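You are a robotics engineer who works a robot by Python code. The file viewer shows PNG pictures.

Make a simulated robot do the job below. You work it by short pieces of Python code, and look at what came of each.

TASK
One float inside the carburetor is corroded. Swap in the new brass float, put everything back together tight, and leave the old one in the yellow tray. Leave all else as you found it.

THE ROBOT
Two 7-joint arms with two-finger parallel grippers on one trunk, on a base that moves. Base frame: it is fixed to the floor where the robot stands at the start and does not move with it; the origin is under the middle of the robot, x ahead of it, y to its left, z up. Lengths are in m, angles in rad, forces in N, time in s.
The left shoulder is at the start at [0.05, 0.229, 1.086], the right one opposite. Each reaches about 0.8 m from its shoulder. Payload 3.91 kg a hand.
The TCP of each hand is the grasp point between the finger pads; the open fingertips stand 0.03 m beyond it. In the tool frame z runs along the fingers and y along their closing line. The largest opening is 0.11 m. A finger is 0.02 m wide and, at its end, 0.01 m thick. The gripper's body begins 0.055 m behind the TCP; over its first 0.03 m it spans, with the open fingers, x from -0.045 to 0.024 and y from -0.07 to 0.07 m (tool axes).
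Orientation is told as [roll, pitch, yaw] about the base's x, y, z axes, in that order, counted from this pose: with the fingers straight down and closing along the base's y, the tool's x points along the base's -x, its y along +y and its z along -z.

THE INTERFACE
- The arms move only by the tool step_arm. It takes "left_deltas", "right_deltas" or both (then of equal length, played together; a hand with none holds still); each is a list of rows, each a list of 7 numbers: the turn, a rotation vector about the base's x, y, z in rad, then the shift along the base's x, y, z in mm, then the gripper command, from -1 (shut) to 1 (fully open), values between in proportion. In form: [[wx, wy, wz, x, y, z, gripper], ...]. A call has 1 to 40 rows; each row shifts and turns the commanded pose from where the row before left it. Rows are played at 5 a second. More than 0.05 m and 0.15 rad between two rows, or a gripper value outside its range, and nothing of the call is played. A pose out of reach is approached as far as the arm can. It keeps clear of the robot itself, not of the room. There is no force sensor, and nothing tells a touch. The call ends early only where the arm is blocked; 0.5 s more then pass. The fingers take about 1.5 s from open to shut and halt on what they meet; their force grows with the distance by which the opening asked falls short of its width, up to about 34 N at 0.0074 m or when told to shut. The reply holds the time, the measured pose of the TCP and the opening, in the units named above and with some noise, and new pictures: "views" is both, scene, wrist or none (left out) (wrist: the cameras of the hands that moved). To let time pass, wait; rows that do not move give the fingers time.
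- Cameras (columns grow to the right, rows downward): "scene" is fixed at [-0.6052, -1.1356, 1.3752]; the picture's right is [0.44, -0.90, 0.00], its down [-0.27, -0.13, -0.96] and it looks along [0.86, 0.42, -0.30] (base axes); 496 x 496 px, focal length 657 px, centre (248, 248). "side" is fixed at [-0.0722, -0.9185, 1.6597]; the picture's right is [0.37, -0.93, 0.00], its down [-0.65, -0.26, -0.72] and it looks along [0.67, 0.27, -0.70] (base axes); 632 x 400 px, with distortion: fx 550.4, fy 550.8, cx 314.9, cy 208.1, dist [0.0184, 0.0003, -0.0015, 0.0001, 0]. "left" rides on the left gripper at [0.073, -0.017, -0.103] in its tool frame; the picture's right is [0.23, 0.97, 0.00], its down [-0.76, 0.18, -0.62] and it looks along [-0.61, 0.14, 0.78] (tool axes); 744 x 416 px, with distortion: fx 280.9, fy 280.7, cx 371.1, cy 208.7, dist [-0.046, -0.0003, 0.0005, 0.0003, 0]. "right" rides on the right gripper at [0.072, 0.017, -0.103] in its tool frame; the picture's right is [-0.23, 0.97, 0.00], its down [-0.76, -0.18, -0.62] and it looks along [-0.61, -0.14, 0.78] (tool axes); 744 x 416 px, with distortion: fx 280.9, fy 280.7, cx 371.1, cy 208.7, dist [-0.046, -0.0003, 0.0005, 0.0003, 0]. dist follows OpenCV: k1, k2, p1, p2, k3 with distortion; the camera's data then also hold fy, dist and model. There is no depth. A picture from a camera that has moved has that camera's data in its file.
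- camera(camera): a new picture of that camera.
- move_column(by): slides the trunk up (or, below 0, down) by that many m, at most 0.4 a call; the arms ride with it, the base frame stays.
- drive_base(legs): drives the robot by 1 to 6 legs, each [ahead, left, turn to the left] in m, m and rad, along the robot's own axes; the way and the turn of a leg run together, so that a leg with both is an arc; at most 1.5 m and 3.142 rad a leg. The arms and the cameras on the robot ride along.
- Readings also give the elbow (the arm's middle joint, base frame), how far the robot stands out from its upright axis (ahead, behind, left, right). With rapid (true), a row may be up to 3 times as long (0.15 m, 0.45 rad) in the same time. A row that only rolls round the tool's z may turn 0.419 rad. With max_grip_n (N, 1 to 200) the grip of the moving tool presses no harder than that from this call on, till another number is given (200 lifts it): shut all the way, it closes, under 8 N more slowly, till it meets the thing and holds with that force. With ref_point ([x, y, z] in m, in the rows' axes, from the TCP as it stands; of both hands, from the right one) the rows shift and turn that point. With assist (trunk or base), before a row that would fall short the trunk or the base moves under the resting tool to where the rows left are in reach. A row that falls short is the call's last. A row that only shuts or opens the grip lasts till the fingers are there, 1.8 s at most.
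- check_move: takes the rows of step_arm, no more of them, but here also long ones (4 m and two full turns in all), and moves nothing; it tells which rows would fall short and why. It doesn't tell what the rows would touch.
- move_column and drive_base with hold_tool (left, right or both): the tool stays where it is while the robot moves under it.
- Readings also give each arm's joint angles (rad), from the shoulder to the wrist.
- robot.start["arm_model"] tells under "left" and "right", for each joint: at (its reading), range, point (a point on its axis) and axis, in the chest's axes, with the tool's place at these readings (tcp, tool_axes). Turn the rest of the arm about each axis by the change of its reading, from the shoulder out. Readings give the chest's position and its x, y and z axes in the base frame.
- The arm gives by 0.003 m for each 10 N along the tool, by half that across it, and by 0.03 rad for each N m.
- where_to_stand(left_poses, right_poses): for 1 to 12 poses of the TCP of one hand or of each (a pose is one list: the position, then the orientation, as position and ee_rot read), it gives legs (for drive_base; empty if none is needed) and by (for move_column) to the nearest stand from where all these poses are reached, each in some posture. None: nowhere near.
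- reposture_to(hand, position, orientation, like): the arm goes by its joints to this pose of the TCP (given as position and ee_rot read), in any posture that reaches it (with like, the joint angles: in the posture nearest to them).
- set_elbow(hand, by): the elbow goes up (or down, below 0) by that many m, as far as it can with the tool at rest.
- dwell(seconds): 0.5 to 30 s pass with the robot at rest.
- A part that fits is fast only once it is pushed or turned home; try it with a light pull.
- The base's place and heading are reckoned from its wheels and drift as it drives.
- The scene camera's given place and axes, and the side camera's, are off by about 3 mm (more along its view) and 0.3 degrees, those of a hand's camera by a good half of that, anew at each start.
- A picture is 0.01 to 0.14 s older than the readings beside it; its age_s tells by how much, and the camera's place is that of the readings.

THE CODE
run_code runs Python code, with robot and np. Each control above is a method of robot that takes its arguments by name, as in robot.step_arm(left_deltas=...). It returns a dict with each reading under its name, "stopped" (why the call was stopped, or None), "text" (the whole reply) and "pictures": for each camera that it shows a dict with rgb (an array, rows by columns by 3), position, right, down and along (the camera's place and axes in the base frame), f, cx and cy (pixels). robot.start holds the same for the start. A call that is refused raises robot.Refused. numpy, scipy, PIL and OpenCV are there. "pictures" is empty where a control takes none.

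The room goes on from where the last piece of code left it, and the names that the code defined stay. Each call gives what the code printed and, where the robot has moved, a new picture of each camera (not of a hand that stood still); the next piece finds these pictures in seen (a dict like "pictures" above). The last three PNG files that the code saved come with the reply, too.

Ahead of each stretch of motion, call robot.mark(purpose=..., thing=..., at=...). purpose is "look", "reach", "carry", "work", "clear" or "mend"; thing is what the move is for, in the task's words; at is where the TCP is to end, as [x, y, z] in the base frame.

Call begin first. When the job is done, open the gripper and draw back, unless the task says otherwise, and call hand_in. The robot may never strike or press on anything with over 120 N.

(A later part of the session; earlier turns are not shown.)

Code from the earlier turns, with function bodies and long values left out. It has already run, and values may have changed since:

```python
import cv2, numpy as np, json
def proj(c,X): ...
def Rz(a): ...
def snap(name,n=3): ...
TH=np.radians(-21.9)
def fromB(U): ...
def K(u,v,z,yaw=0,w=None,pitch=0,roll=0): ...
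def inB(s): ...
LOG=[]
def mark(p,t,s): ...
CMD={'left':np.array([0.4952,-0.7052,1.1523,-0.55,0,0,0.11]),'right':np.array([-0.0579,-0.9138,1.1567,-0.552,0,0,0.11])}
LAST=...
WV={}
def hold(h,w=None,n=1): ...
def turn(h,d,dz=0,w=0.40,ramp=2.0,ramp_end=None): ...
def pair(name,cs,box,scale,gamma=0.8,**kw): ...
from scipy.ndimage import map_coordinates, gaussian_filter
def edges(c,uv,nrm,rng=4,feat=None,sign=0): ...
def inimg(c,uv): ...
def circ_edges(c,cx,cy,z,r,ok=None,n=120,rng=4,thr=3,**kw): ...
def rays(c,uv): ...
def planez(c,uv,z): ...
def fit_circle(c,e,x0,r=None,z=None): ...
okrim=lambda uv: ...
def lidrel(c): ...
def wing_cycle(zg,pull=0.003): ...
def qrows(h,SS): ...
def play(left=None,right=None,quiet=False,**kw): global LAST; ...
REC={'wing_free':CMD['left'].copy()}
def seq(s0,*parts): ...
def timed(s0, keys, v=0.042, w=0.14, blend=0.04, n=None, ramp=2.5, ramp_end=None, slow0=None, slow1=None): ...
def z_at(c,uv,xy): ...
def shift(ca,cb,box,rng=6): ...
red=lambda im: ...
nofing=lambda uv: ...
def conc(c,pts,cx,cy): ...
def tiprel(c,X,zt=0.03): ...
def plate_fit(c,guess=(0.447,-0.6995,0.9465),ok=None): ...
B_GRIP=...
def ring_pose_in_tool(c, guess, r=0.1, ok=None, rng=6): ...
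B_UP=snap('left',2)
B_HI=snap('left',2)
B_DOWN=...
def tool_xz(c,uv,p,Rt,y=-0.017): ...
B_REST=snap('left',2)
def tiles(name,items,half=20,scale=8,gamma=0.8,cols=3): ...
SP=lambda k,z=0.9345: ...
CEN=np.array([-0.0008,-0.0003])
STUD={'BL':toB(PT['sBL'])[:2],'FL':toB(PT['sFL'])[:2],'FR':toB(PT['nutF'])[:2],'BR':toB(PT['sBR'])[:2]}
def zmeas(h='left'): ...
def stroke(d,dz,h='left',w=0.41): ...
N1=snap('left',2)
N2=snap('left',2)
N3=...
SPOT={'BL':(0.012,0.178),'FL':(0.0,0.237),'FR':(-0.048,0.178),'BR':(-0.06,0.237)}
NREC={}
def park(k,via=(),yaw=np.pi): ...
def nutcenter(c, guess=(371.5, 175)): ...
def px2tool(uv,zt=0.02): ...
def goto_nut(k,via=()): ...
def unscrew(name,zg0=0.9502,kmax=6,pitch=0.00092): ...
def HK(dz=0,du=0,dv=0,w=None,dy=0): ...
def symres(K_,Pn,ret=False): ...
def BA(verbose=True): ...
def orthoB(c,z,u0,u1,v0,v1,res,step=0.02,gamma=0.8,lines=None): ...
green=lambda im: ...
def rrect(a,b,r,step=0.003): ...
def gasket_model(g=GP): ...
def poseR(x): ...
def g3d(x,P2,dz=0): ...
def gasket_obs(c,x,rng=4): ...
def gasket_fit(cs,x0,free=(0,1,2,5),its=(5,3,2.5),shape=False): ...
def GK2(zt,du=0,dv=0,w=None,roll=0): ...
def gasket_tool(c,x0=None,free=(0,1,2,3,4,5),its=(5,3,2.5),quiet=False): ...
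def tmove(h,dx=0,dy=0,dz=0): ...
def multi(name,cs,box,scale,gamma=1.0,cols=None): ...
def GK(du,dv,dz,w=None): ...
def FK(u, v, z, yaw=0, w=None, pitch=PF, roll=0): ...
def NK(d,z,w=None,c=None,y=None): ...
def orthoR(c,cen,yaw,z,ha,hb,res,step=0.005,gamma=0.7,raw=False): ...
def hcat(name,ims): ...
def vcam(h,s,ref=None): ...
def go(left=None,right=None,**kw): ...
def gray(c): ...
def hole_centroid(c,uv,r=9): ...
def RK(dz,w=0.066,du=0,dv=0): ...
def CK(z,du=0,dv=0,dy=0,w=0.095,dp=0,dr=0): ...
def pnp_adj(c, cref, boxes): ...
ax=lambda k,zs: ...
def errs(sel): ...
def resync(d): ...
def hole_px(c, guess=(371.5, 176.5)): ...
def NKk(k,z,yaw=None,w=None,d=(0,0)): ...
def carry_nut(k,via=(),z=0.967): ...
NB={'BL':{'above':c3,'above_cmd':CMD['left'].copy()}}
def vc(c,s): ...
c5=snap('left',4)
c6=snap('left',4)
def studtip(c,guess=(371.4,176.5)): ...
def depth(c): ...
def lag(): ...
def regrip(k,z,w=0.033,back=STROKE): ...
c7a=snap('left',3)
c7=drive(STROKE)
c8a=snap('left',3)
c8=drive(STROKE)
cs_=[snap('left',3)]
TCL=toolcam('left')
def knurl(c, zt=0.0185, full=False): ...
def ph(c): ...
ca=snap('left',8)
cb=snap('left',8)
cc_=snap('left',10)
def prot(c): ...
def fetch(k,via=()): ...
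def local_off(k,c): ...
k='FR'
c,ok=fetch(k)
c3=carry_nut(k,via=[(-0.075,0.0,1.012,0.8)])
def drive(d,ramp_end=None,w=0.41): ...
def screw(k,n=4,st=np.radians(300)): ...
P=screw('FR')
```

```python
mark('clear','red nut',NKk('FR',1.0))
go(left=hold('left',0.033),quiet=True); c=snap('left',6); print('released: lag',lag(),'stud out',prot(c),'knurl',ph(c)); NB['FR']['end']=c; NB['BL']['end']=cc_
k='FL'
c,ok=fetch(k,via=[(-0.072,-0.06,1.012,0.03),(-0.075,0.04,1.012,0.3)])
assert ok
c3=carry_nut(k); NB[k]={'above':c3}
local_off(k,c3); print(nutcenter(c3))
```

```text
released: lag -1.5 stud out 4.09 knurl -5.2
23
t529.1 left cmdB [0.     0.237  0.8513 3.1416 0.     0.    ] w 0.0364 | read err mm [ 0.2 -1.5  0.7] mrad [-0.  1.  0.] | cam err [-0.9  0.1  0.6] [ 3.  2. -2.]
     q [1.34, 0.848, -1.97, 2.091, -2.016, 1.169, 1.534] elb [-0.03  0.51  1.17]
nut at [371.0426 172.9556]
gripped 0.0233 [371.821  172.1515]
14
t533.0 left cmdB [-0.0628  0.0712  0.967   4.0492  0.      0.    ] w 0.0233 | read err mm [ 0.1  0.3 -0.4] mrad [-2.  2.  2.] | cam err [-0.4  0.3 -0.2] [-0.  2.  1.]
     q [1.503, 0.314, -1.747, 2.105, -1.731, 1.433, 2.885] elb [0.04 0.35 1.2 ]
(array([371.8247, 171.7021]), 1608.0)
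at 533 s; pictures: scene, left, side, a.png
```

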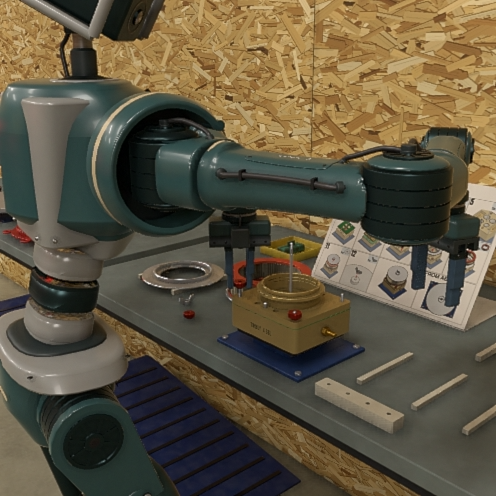

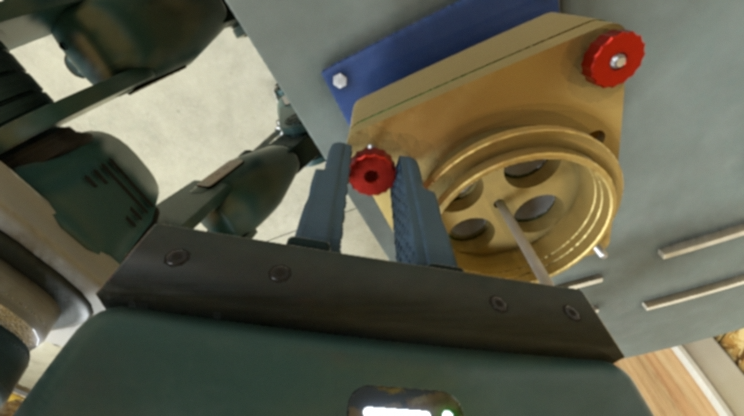

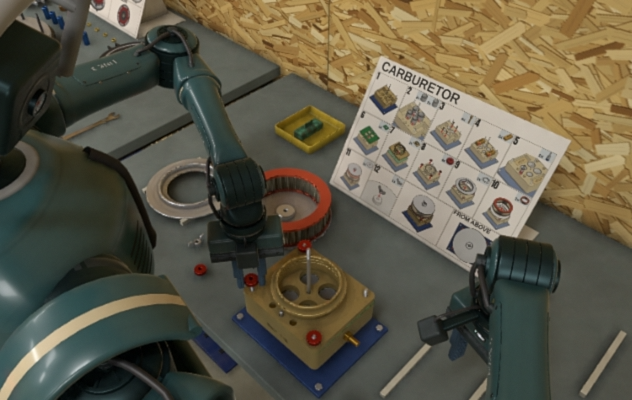

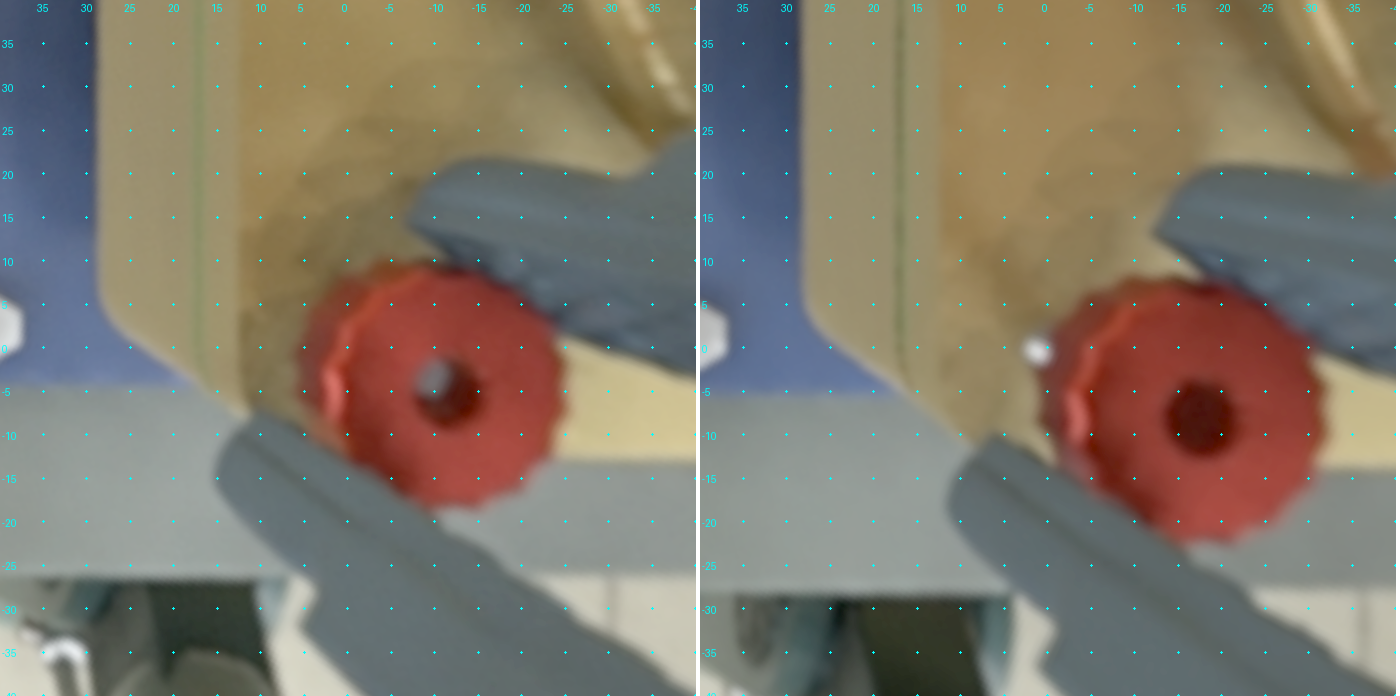

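```python
P=screw('FL'); NB['FL']['pics']=P
multi('a.png',P,(340,135,405,205),4.5,0.7)
```

```text
on stud: z err 1.3 stud out 2.22 knurl -5.8
turned 300 lag mrad -1.2 z err 0.5 stud out 2.6 knurl -4.6 w 0.0233
   regrip lag 2.2 knurl 2.3
turned 300 lag mrad -4.7 z err 0.1 stud out 2.96 knurl 4.3 w 0.0233
   regrip lag 4.7 knurl 11.2
turned 300 lag mrad 0.1 z err 0.0 stud out 3.66 knurl -10.8 w 0.0231
   regrip lag 2.9 knurl -2.5
turned 300 lag mrad 8.0 z err 0.8 stud out 3.92 knurl -4.4 w 0.0236
at 562 s; pictures: scene, left, side, a.png
```

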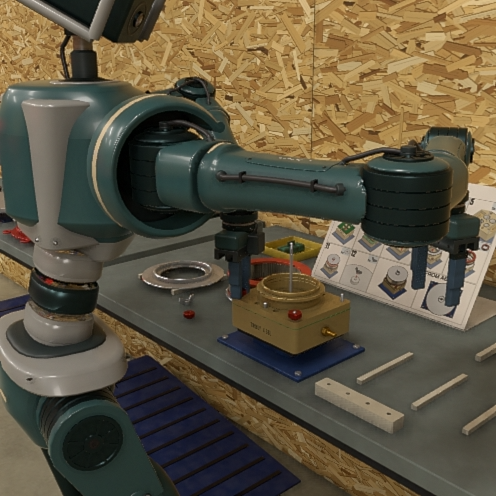

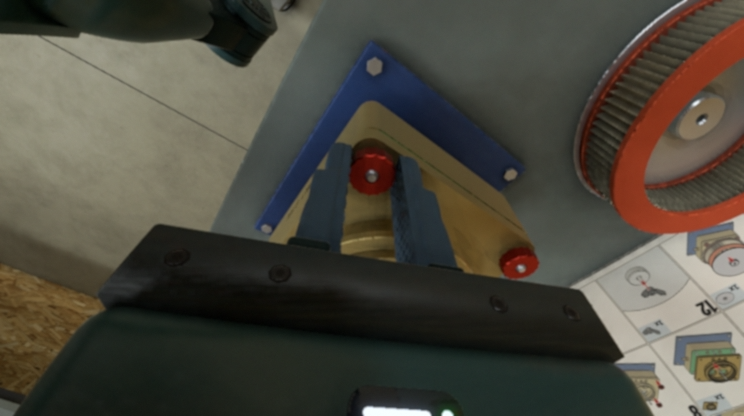

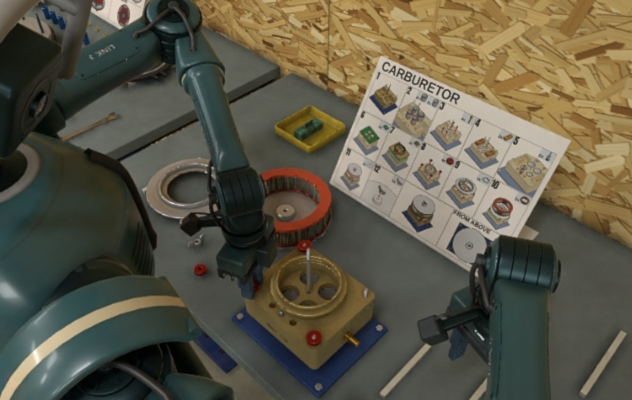

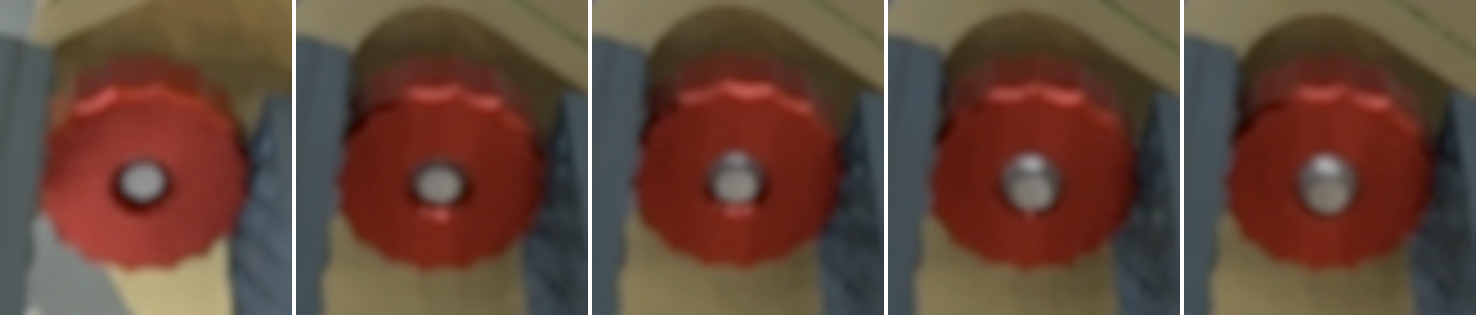

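```python
c=drive(np.radians(28),w=0.2); print(LAST['left_joint angles'])
```

```text
turned 28 lag mrad 6.1 z err 0.5 stud out 4.18 knurl 3.2 w 0.0237
[1.712, 0.241, -1.984, 2.094, -1.648, 1.171, -2.8]
at 563 s; pictures: scene, left, side
```

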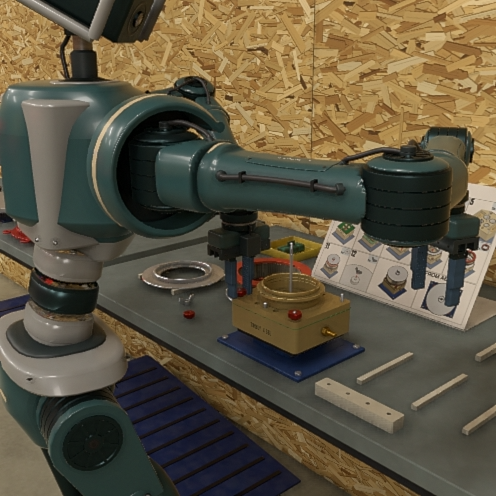

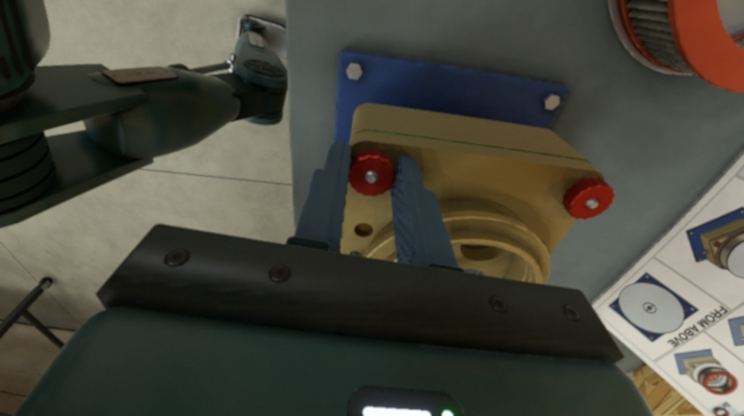

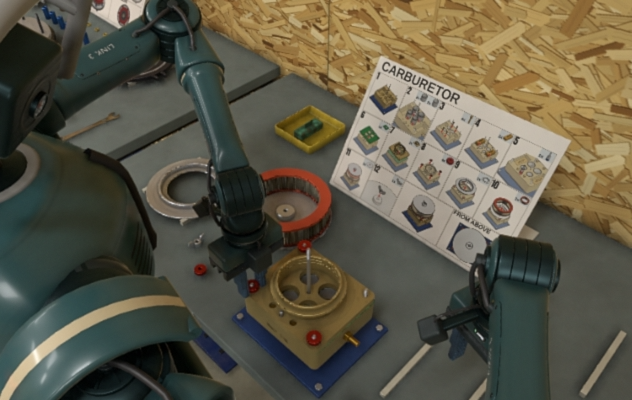

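```python
mark('clear','red nut',NKk('FL',1.0))
go(left=hold('left',0.033),quiet=True); c=snap('left',6); print('released: lag',lag(),'stud out',prot(c),'knurl',ph(c)); NB['FL']['end']=c
k='BR'
c,ok=fetch(k)
assert ok
c3=carry_nut(k,via=[(0.075,0.04,1.012,0.8)]); NB[k]={'above':c3}
local_off(k,c3); print(nutcenter(c3))
```

```text
released: lag -1.0 stud out 4.18 knurl 2.0
25
t569.3 left cmdB [-0.06    0.237   0.8513  3.1416  0.      0.    ] w 0.0368 | read err mm [ 1.   0.2 -0.4] mrad [-0.  4.  2.] | cam err [-1.4  0.8  1.5] [-1.  3.  3.]
     q [1.468, 0.806, -2.199, 2.278, -2.122, 1.108, 1.794] elb [-0.02  0.5   1.18]
nut at [371.7813 174.8825]
Traceback (most recent call last):
  File "code139", line 5, in <module>
    assert ok
           ^^
AssertionError
at 569 s; pictures: scene, left, side
```

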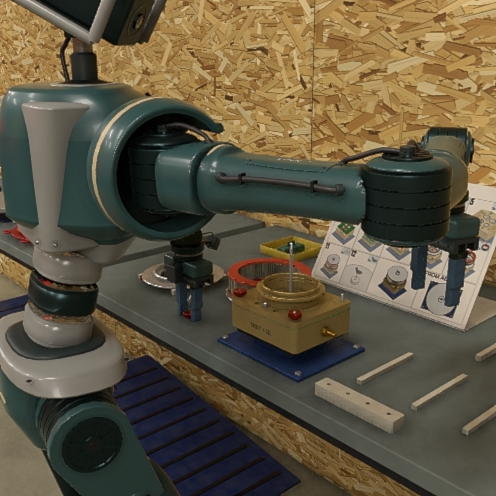

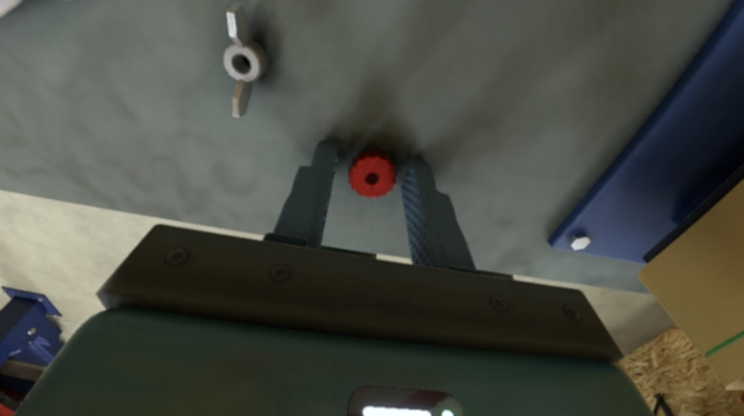

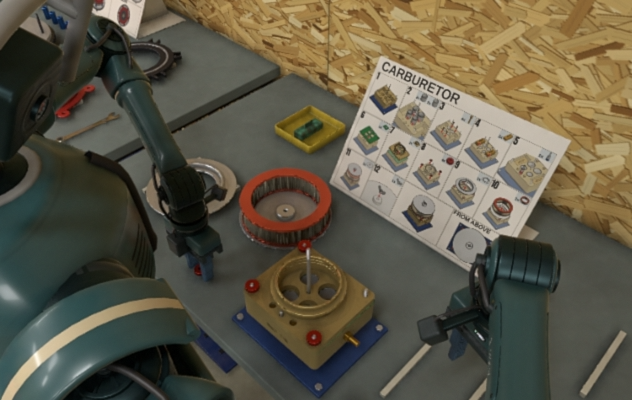

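```python
s=CMD['left'].copy(); s[:3]+=Rz(TH)@np.array([-0.0015,0.0002,0]); s2=s.copy(); s2[6]=0
go(left=np.array([s,s2]),quiet=True); c2=snap('left',3); print(LAST['left_width'],nutcenter(c2))
assert 0.0225<LAST['left_width']<0.0245
c3=carry_nut(k,via=[(0.075,0.04,1.012,0.8)]); NB[k]={'above':c3}
local_off(k,c3); print(nutcenter(c3))
```

```text
0.0238 (array([371.8388, 172.6303]), 1517.5)
18
t573.9 left cmdB [ 0.0612 -0.0731  0.967   4.5553  0.      0.    ] w 0.0238 | read err mm [ 0.5  1.  -0.9] mrad [-2.  2.  2.] | cam err [-0.9  1.1  0. ] [-2.  5.  1.]
     q [1.588, -0.124, -1.813, 1.215, -1.468, 1.344, 2.908] elb [0.02 0.22 1.22]
(array([371.543 , 170.9653]), 1543.5)
at 574 s; pictures: scene, left, side, a.png
```

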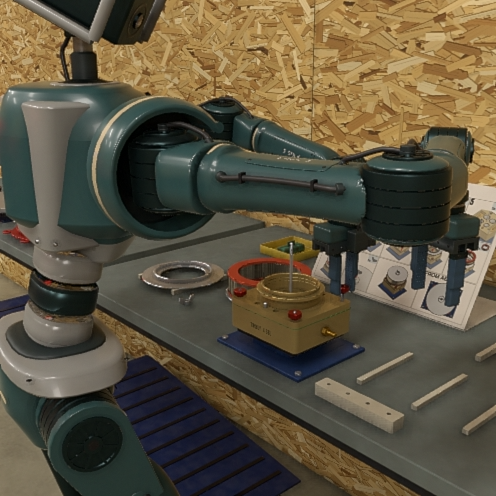

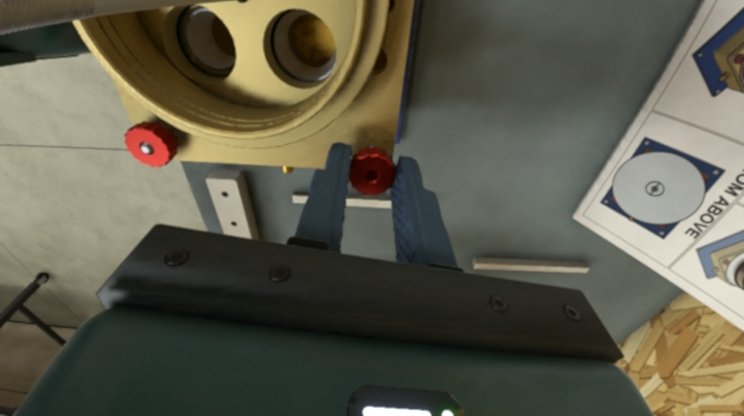

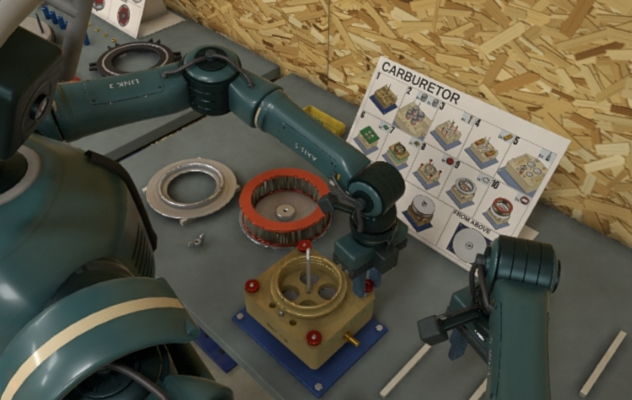

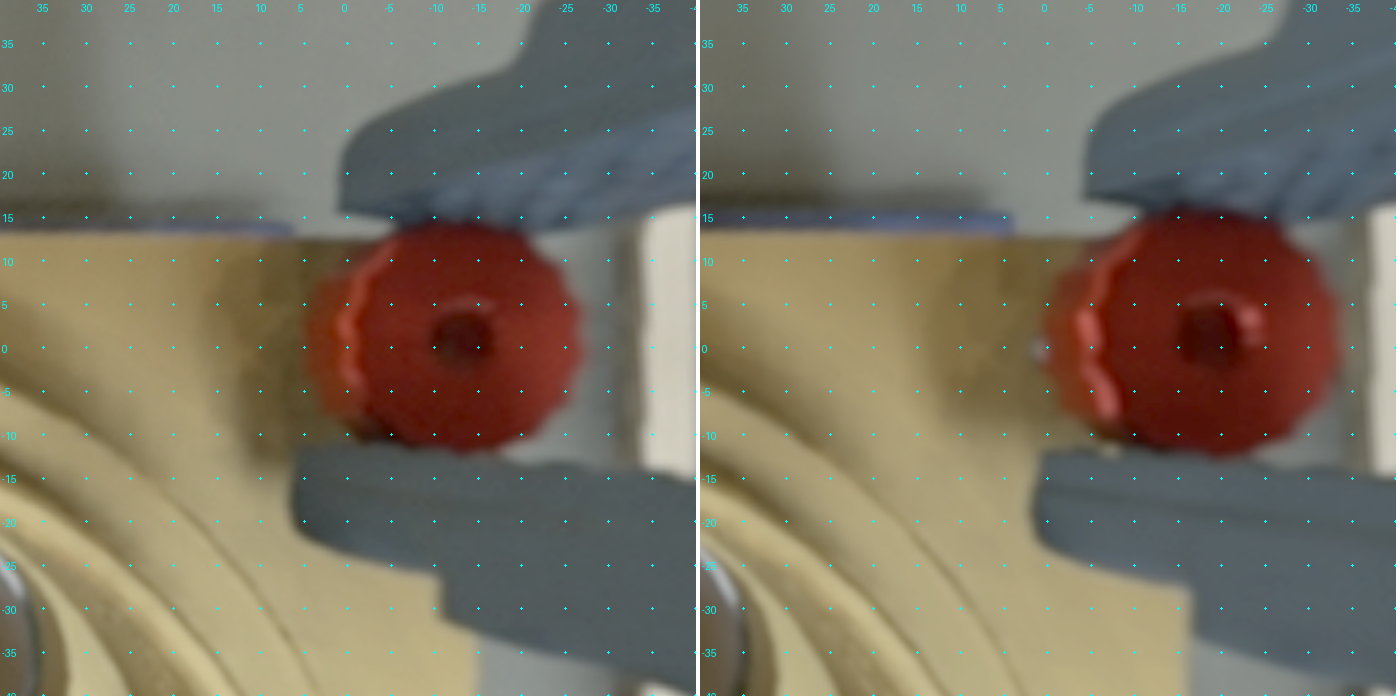

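```python
S_=STUD['BR'].copy(); STUD['BR']=S_+[0,-0.0004]
P=screw('BR',st=np.radians(305)); NB['BR']['pics']=P; STUD['BR']=S_
multi('a.png',P,(340,135,405,205),4.5,0.7)
```

```text
on stud: z err 0.6 stud out 2.45 knurl 0.3
turned 305 lag mrad 2.2 z err 0.1 stud out 2.79 knurl 1.4 w 0.0238
   regrip lag 6.9 knurl -10.5
turned 305 lag mrad -0.1 z err 0.3 stud out 3.19 knurl -9.2 w 0.0233
   regrip lag 1.3 knurl 3.0
turned 305 lag mrad -2.2 z err 0.6 stud out 3.95 knurl 3.2 w 0.0233
   regrip lag 4.5 knurl -7.6
turned 305 lag mrad 14.0 z err 1.0 stud out 4.21 knurl -1.2 w 0.0236
at 603 s; pictures: scene, left, side, a.png
```

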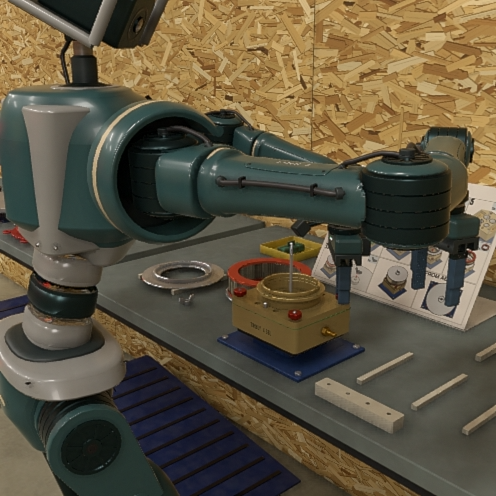

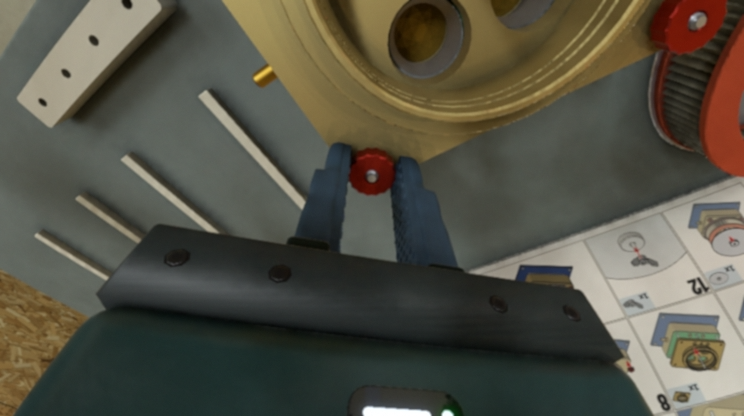

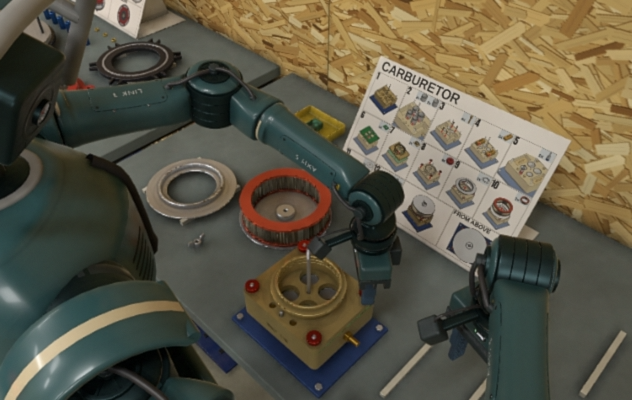

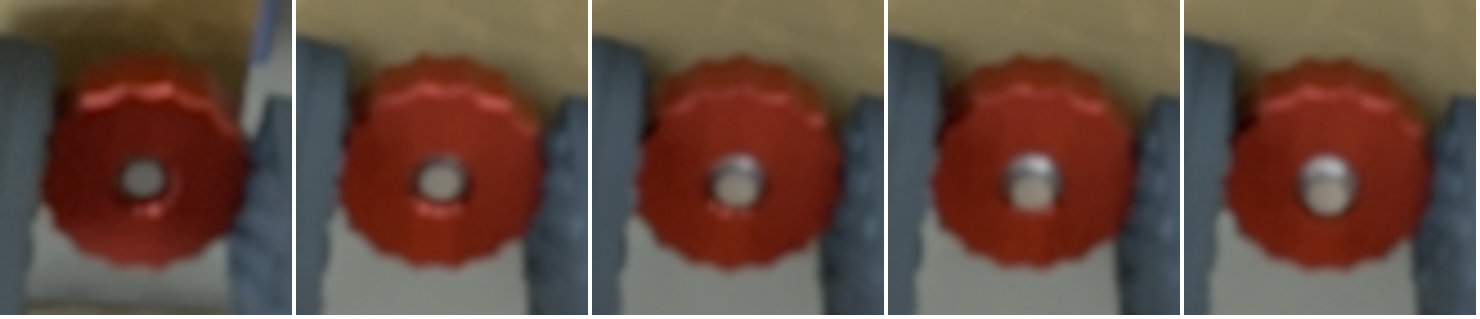

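```python
mark('clear','red nut',NKk('BR',1.0))
go(left=hold('left',0.033),quiet=True); c=snap('left',6); print('released: lag',lag(),'stud out',prot(c),'knurl',ph(c)); NB['BR']['end']=c
for t,d in LOG:
    if 'left' in d and 61<t<121 and len(d['left'])==3:
        c,r,cm=d['left']; e=(r[:6]+cm[:6])/2-c[:6]; print(t,inB(c).round(4),'w',r[6],(e[:3]@Rz(TH)*1000).round(1),(e[3:]*1000).round())
multi('a.png',[B_GRIP,B_UP,B_HI,B_DOWN,B_REST],(0,0,744,416),1,0.8,cols=2)
```

```text
released: lag 2.7 stud out 4.15 knurl -3.1
61.3 [-0.0008 -0.0003  1.0485  4.7124  0.      0.      0.    ] w 0.0132 [0.2 0.  3.1] [2. 4. 3.]
65.8 [-0.02    0.3     0.858   3.1416  0.      0.      0.    ] w 0.0132 [0.3 0.4 0.4] [4. 1. 1.]
66.9 [-0.02    0.3     0.8555  3.1416  0.      0.      0.    ] w 0.0132 [ 0.6 -0.5  0.4] [3. 3. 2.]
67.5 [-0.02    0.3     0.8555  3.1416  0.      0.      0.028 ] w 0.0281 [ 0.6 -0.6  0.3] [3. 3. 2.]
71.2 [-0.0006 -0.0003  1.0305  2.3562  0.      0.      0.056 ] w 0.056 [-0.1  0.5 -0.4] [ 7. -1. -4.]
72.0 [-0.0006 -0.0003  1.0305  2.3562  0.      0.      0.    ] w 0.0398 [ 0.1  1.  -0.2] [-3. -3. -2.]
73.7 [-0.0006 -0.0003  1.0825  2.3562  0.      0.      0.    ] w 0.0102 [ 0.7  0.2 -0.6] [-1. -4. -2.]
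75.8 [-0.0003 -0.0005  1.0277  2.3562  0.      0.      0.056 ] w 0.056 [0.3 0.6 0.9] [-3. -5. -0.]
76.9 [-0.0003 -0.0005  1.0277  2.3562  0.      0.      0.    ] w 0.0396 [0.  0.3 0.9] [-3. -5.  0.]
78.2 [-0.0003 -0.0005  1.0357  2.3562  0.      0.      0.    ] w 0.0396 [-0.3  0.4 -0.5] [-3. -3. -0.]
79.3 [-0.0003 -0.0005  1.0457  2.3562  0.      0.      0.    ] w 0.0396 [ 0.1  0.3 -0.4] [-3. -4. -0.]
80.3 [-0.0003 -0.0005  1.0557  2.3562  0.      0.      0.    ] w 0.0396 [ 0.3  1.2 -0.3] [-2. -3.  0.]
81.4 [-0.0003 -0.0005  1.0657  2.3562  0.      0.      0.    ] w 0.0396 [ 1.6  0.2 -0.7] [-1. -3. -0.]
86.0 [0.165  0.232  0.8525 2.3562 0.     0.     0.    ] w 0.0396 [-0.4  0.5  1. ] [-3. -4.  0.]
86.8 [0.165  0.232  0.8525 2.3562 0.     0.     0.056 ] w 0.0555 [-0.3  0.3  1. ] [-3. -4.  0.]
89.6 [0.0587 0.0587 1.05   2.3562 0.     0.     0.046 ] w 0.0462 [0.6 0.8 0.4] [-2.  4. -5.]
91.1 [0.0583 0.0587 0.991  2.3562 0.     0.     0.046 ] w 0.0462 [-0.3  0.6 -0.7] [-4.  4. -4.]
92.6 [0.0583 0.0587 0.991  2.3562 0.     0.     0.    ] w 0.0211 [-0.8  0.2 -0.8] [ 4.  4. -4.]
94.0 [0.0583 0.0587 1.011  2.3562 0.     0.     0.    ] w 0.0211 [0.2 0.8 0.8] [ 3.  5. -4.]
98.6 [0.2239 0.2907 0.8685 2.3562 0.     0.     0.    ] w 0.0211 [ 1.   0.6 -0.6] [ 3.  4. -3.]
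99.4 [0.2239 0.2907 0.8685 2.3562 0.     0.     0.046 ] w 0.0463 [ 1.1  0.5 -0.4] [ 3.  4. -3.]
102.6 [0.0488 0.0488 1.008  2.3562 0.     0.     0.014 ] w 0.015 [ 1.4 -0.4  1.4] [ 5.  1. -3.]
103.8 [0.0485 0.049  0.9885 2.3562 0.     0.     0.008 ] w 0.0082 [0.4 0.9 0.7] [ 4.  1. -2.]
105.1 [0.0482 0.0485 0.9757 2.3562 0.     0.     0.008 ] w 0.0082 [ 0.3 -0.1 -0.2] [ 5.  2. -2.]
105.7 [0.0482 0.0485 0.9757 2.3562 0.     0.     0.    ] w 0.0023 [-0.1 -0.4 -0.2] [ 3.  1. -2.]
107.0 [0.0482 0.0485 0.9897 2.3562 0.     0.     0.    ] w 0.0025 [0.2 0.8 0.1] [ 5.  2. -3.]
108.8 [0.0482 0.0485 1.088  2.3562 0.     0.     0.    ] w 0.0025 [-0.4  0.9 -0. ] [ 5.  3. -2.]
113.6 [0.119  0.487  0.8635 2.3562 0.     0.     0.    ] w 0.0025 [0.4 0.2 2.1] [3. 2. 2.]
114.6 [0.119  0.487  0.8635 2.3562 0.     0.     0.014 ] w 0.0135 [-0.1 -0.3  0.5] [4. 0. 2.]
118.9 [ 0.0615  0.0715  0.975  -1.2217  0.      0.      0.036 ] w 0.0361 [ 0.1  0.6 -0.3] [-4. -4. -0.]
120.1 [ 0.0617  0.0707  0.9502 -1.2217  0.      0.      0.036 ] w 0.0361 [ 0.2  0.7 -0.2] [-1. -2. -1.]
120.9 [ 0.0617  0.0707  0.9502 -1.2217  0.      0.      0.    ] w 0.0237 [ 0.4  0.8 -0.2] [ 0. -3.  0.]
at 604 s; pictures: scene, left, side, a.png
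```

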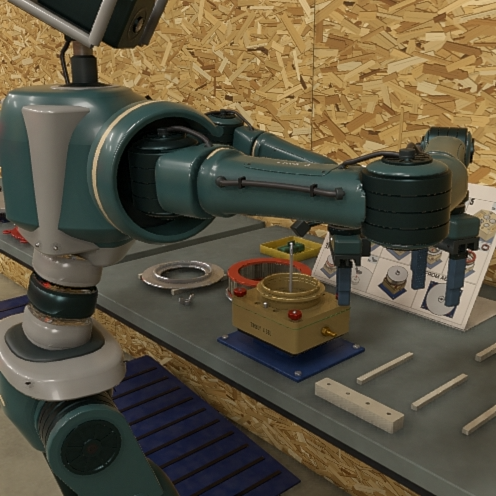

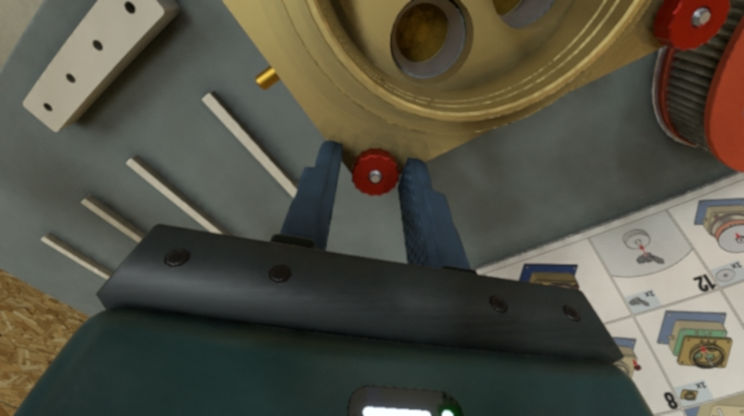

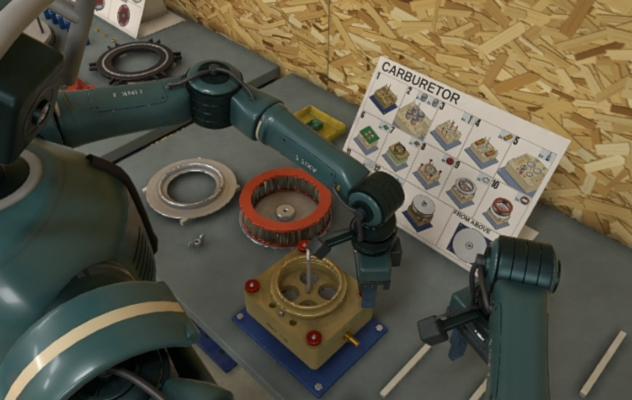

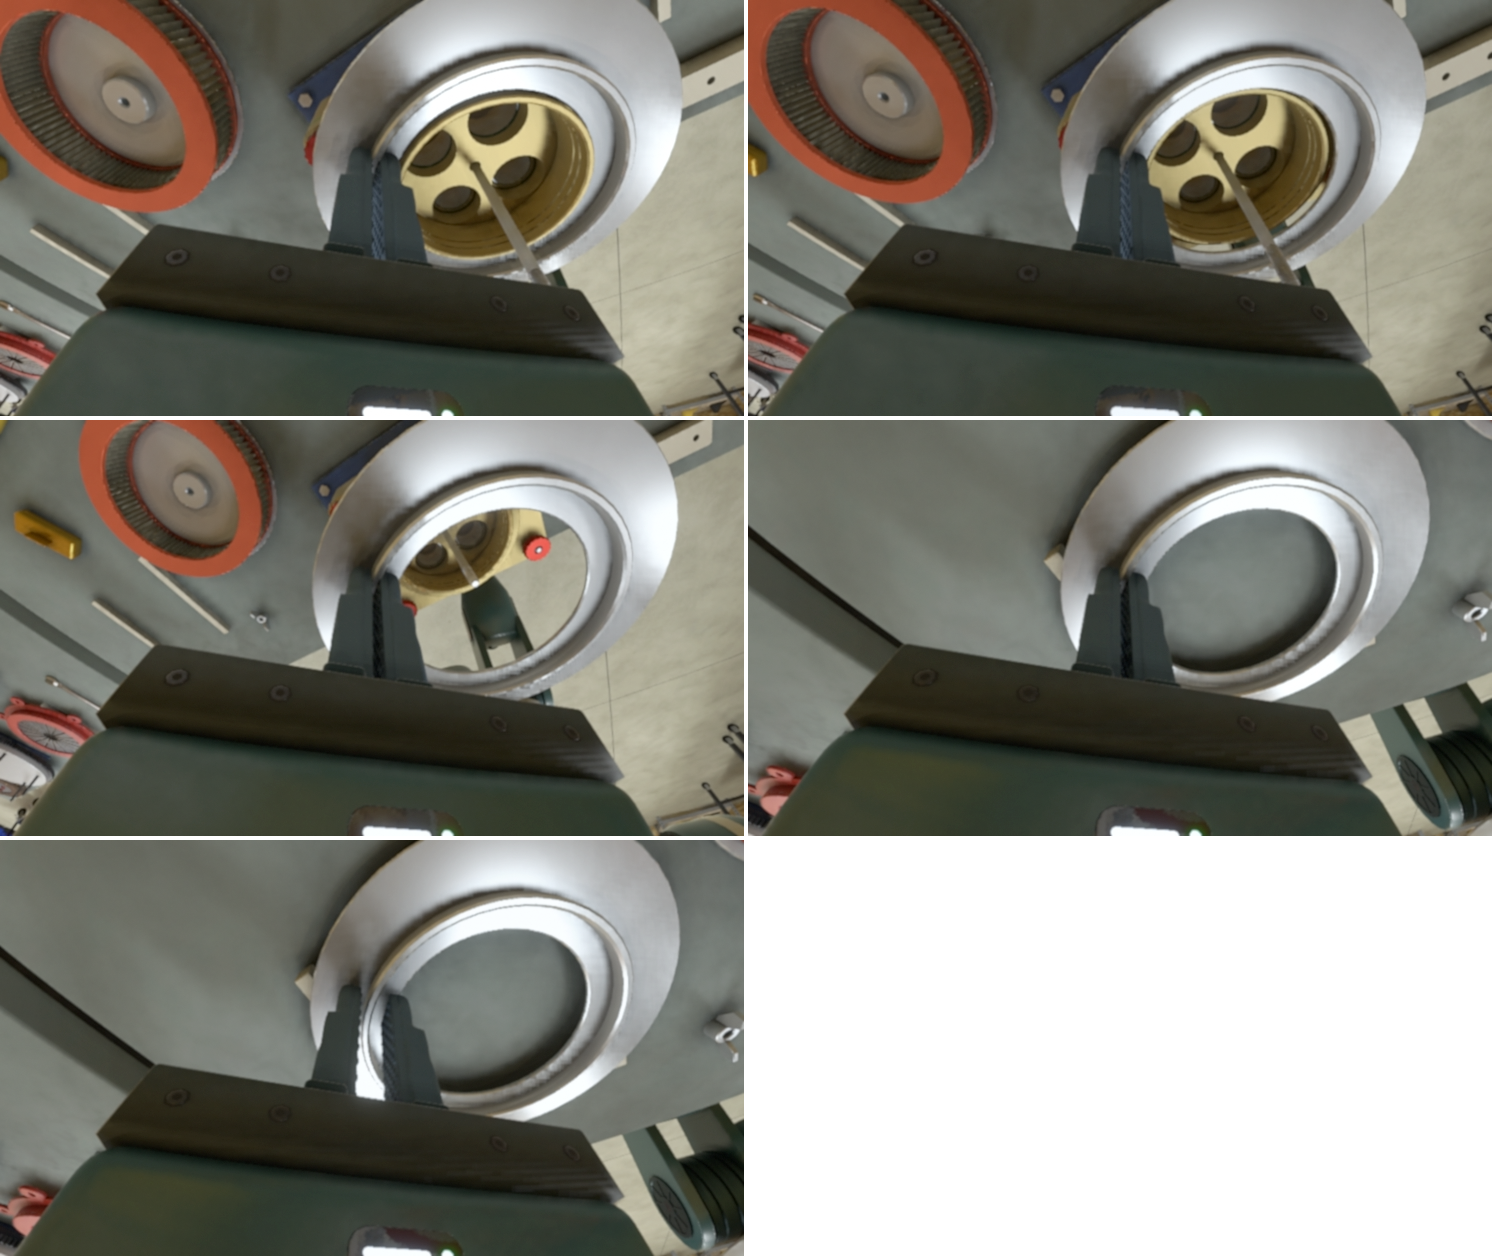

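```python
s=inB(CMD['left']); y0=s[3]; Y=np.radians(135); f=lambda a:y0+a*(Y-y0); br=REC['base_rest'].copy(); b=inB(br)
keys=[K(s[0],s[1],1.005,y0+0.03,0.033),K(0.085,0.04,1.012,f(0.25),0.026),K(b[0],b[1]-0.01,0.94,Y,0.014),K(b[0],b[1],0.90,Y),br]
tl=timed(CMD['left'],keys,w=0.22,blend=[0.015,0.04,0.035,0.01],slow0=(0.012,0.008),slow1=(0.012,0.005))
print(len(tl)); mark('reach','air cleaner base',br); go(left=tl,rapid=True)
B1=snap('left',6)
bc=fromB([b[0]-0.0485,b[1]-0.0485,0.8335])
plate_fit(B_REST,tuple(bc)); plate_fit(B1,tuple(bc)); plate_fit(B_DOWN,tuple(bc)); plate_fit(B_GRIP)
print([shift(B_REST,B1,bx) for bx in [(420,30,520,100),(570,90,640,200),(290,110,330,160)]])
multi('a.png',[B_REST,B1],(290,20,690,290),1.85,0.9)
```

```text
25
t608.7 left cmdB [0.119  0.487  0.8635 2.3562 0.     0.    ] w 0.014 | read err mm [-0.4 -0.2  0.2] mrad [2. 3. 5.] | cam err [-0.4  0.5  2.1] [4. 3. 3.]
     q [1.478, 1.286, -1.972, 1.602, -1.611, 1.086, -0.283] elb [-0.12  0.6   1.2 ]
  plate [0.0705 0.4397 0.835 ] 39 0.07 tip rel [47.7  47.1  -0.49] r 67.03
  plate [0.0707 0.4394 0.8351] 39 0.04 tip rel [47.75 48.13  0.46] r 67.8
  plate [0.0703 0.4392 0.8356] 39 0.05 tip rel [48.47 48.14  0.34] r 68.31
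  plate [-0.0011  0.0001  0.9466] 39 0.09 tip rel [48.57 48.21  0.08] r 68.43
[(array([ 1.32, -1.  ]), 0.99), (array([ 1.17, -1.4 ]), 0.98), (array([ 1.42, -0.9 ]), 0.96)]
at 609 s; pictures: scene, left, side, a.png
```

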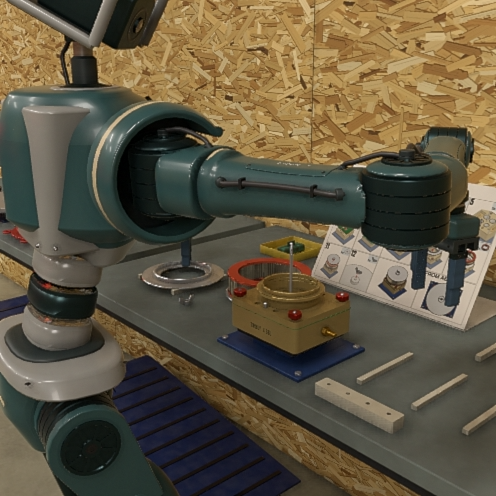

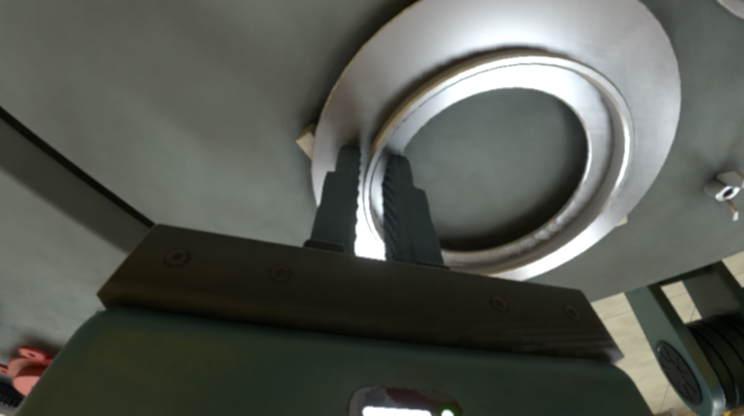

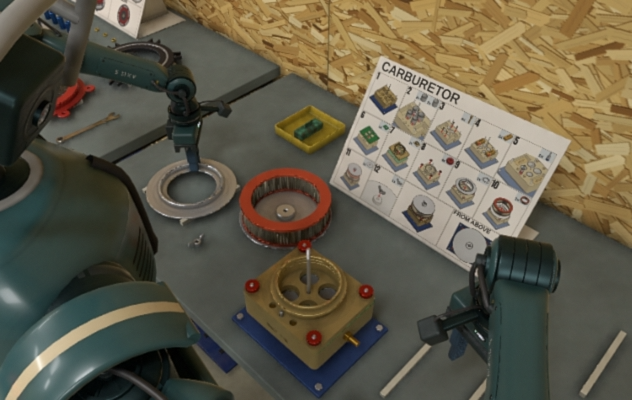

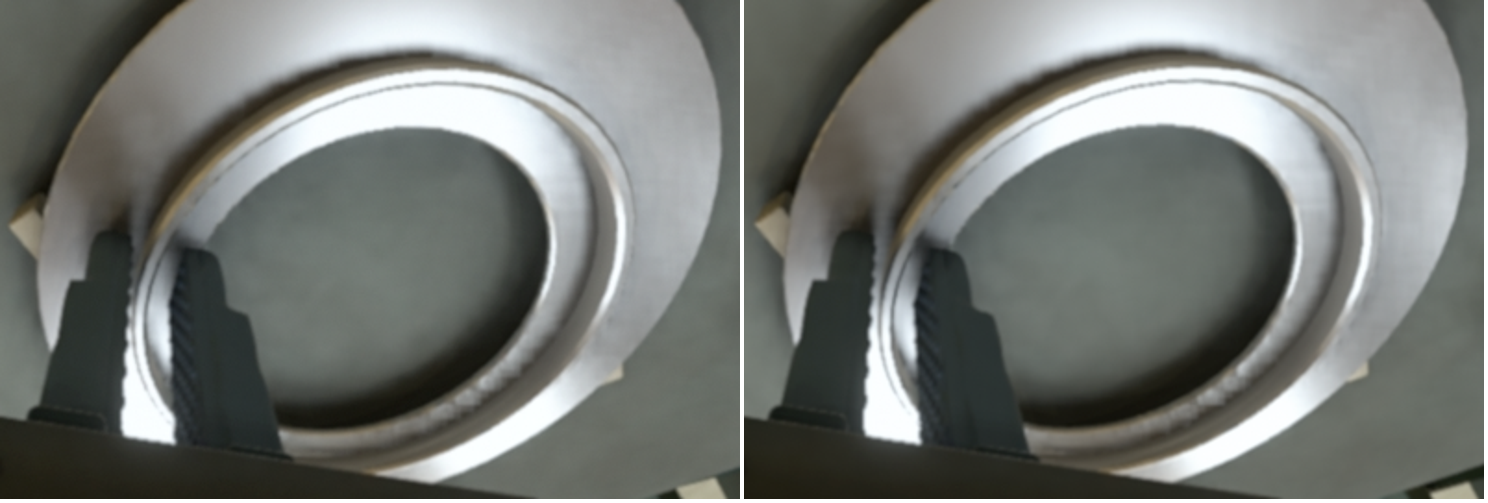

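```python
s=CMD['left'].copy(); s[:3]+=Rz(TH)@np.array([0.0005,0.0001,-0.0003]); s2=s.copy(); s2[6]=0
go(left=np.array([s,s2]),quiet=True); B2=snap('left',4); print(LAST['left_width']); plate_fit(B2,tuple(bc))
assert 0.0015<LAST['left_width']<0.004
bh=REC['base_home'].copy(); h=inB(bh); b=inB(CMD['left'])
mark('carry','air cleaner base',bh)
go(left=timed(CMD['left'],[K(b[0],b[1],0.885,Y)],v=0.008,slow0=(0.004,0.003),ramp_end=1.2)); B3=snap('left',4)
plate_fit(B3,tuple(bc+[0,0,0.02])); plate_fit(B_HI,(0.447,-0.6995,1.057))
print([shift(B_HI,B3,bx) for bx in [(420,30,520,100),(590,90,640,200)]])
```

```text
0.0026
  plate [0.0703 0.4383 0.8353] 40 0.07 tip rel [48.44 48.17 -0.19] r 68.32
t610.9 left cmdB [0.1195 0.4871 0.885  2.3562 0.     0.    ] w 0.0025 | read err mm [1.1 0.5 0.5] mrad [2. 3. 2.] | cam err [-1.3  0.9  0.8] [4. 1. 1.]
     q [1.515, 1.314, -1.948, 1.639, -1.618, 1.143, -0.274] elb [-0.13  0.6   1.2 ]
  plate [0.0698 0.4389 0.8528] 39 0.08 tip rel [48.36 49.06  3.04] r 68.89
  plate [-0.0008  0.0005  1.0549] 39 0.07 tip rel [48.46 49.02  4.26] r 68.94
[(array([-1.02, -0.03]), 0.94), (array([-1.13,  3.95]), 0.68)]
at 611 s; pictures: scene, left, side
```

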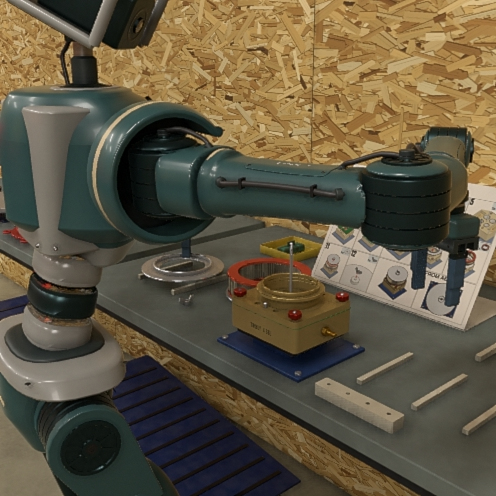

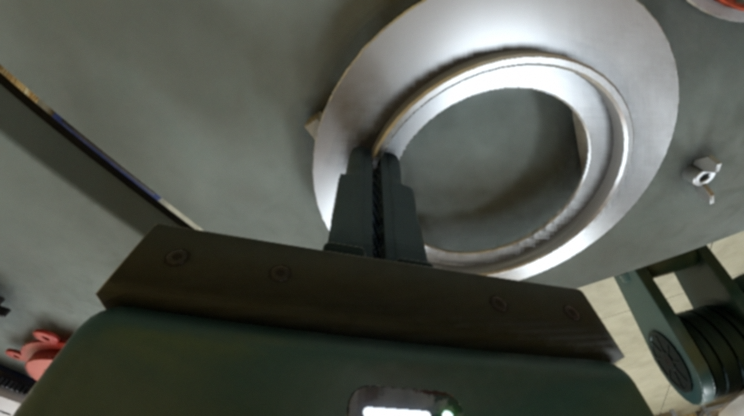

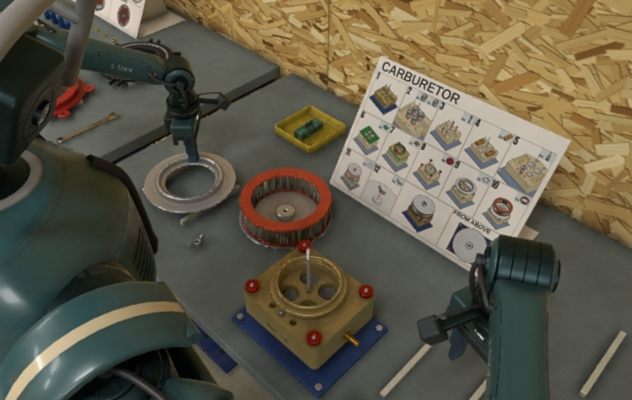

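```python
keys=[K(b[0],b[1],0.93,Y),K(0.085,0.29,1.088,Y),K(h[0],h[1],1.092,Y),K(h[0],h[1],0.9945,Y)]
tl=timed(CMD['left'],keys,v=0.035,blend=[0.025,0.04,0.022],ramp=3,slow1=(0.008,0.006))
print(len(tl))
for s in tl: 
    q=inB(s); d=np.hypot(q[0]-0.0485-CEN[0],q[1]-0.049-CEN[1])
    if q[2]-0.038<1.0276+0.005 and 0.045<d<0.11: print('near stud',q.round(3),d)
go(left=tl); B4=snap('left',6)
plate_fit(B4,(0.447,-0.6995,0.962)); plate_fit(B_UP,(0.447,-0.6995,0.958))
multi('a.png',[B_UP,B4],(370,50,640,280),2.75,1.0)
```

```text
23
t615.9 left cmdB [0.0482 0.0485 0.9945 2.3562 0.     0.    ] w 0.0025 | read err mm [ 0.1  0.9 -1.9] mrad [2. 5. 2.] | cam err [ 0.8  0.8 -0.3] [ 4.  1. -0.]
     q [1.689, 0.286, -1.778, 1.735, -1.482, 1.384, 0.815] elb [0.03 0.34 1.24]
  plate [0.0008 0.0001 0.9601] 40 0.11 tip rel [48.2  49.24  4.05] r 68.91
  plate [-0.0007  0.      0.956 ] 39 0.11 tip rel [48.33 49.14  4.1 ] r 68.92
at 616 s; pictures: scene, left, side, a.png
```

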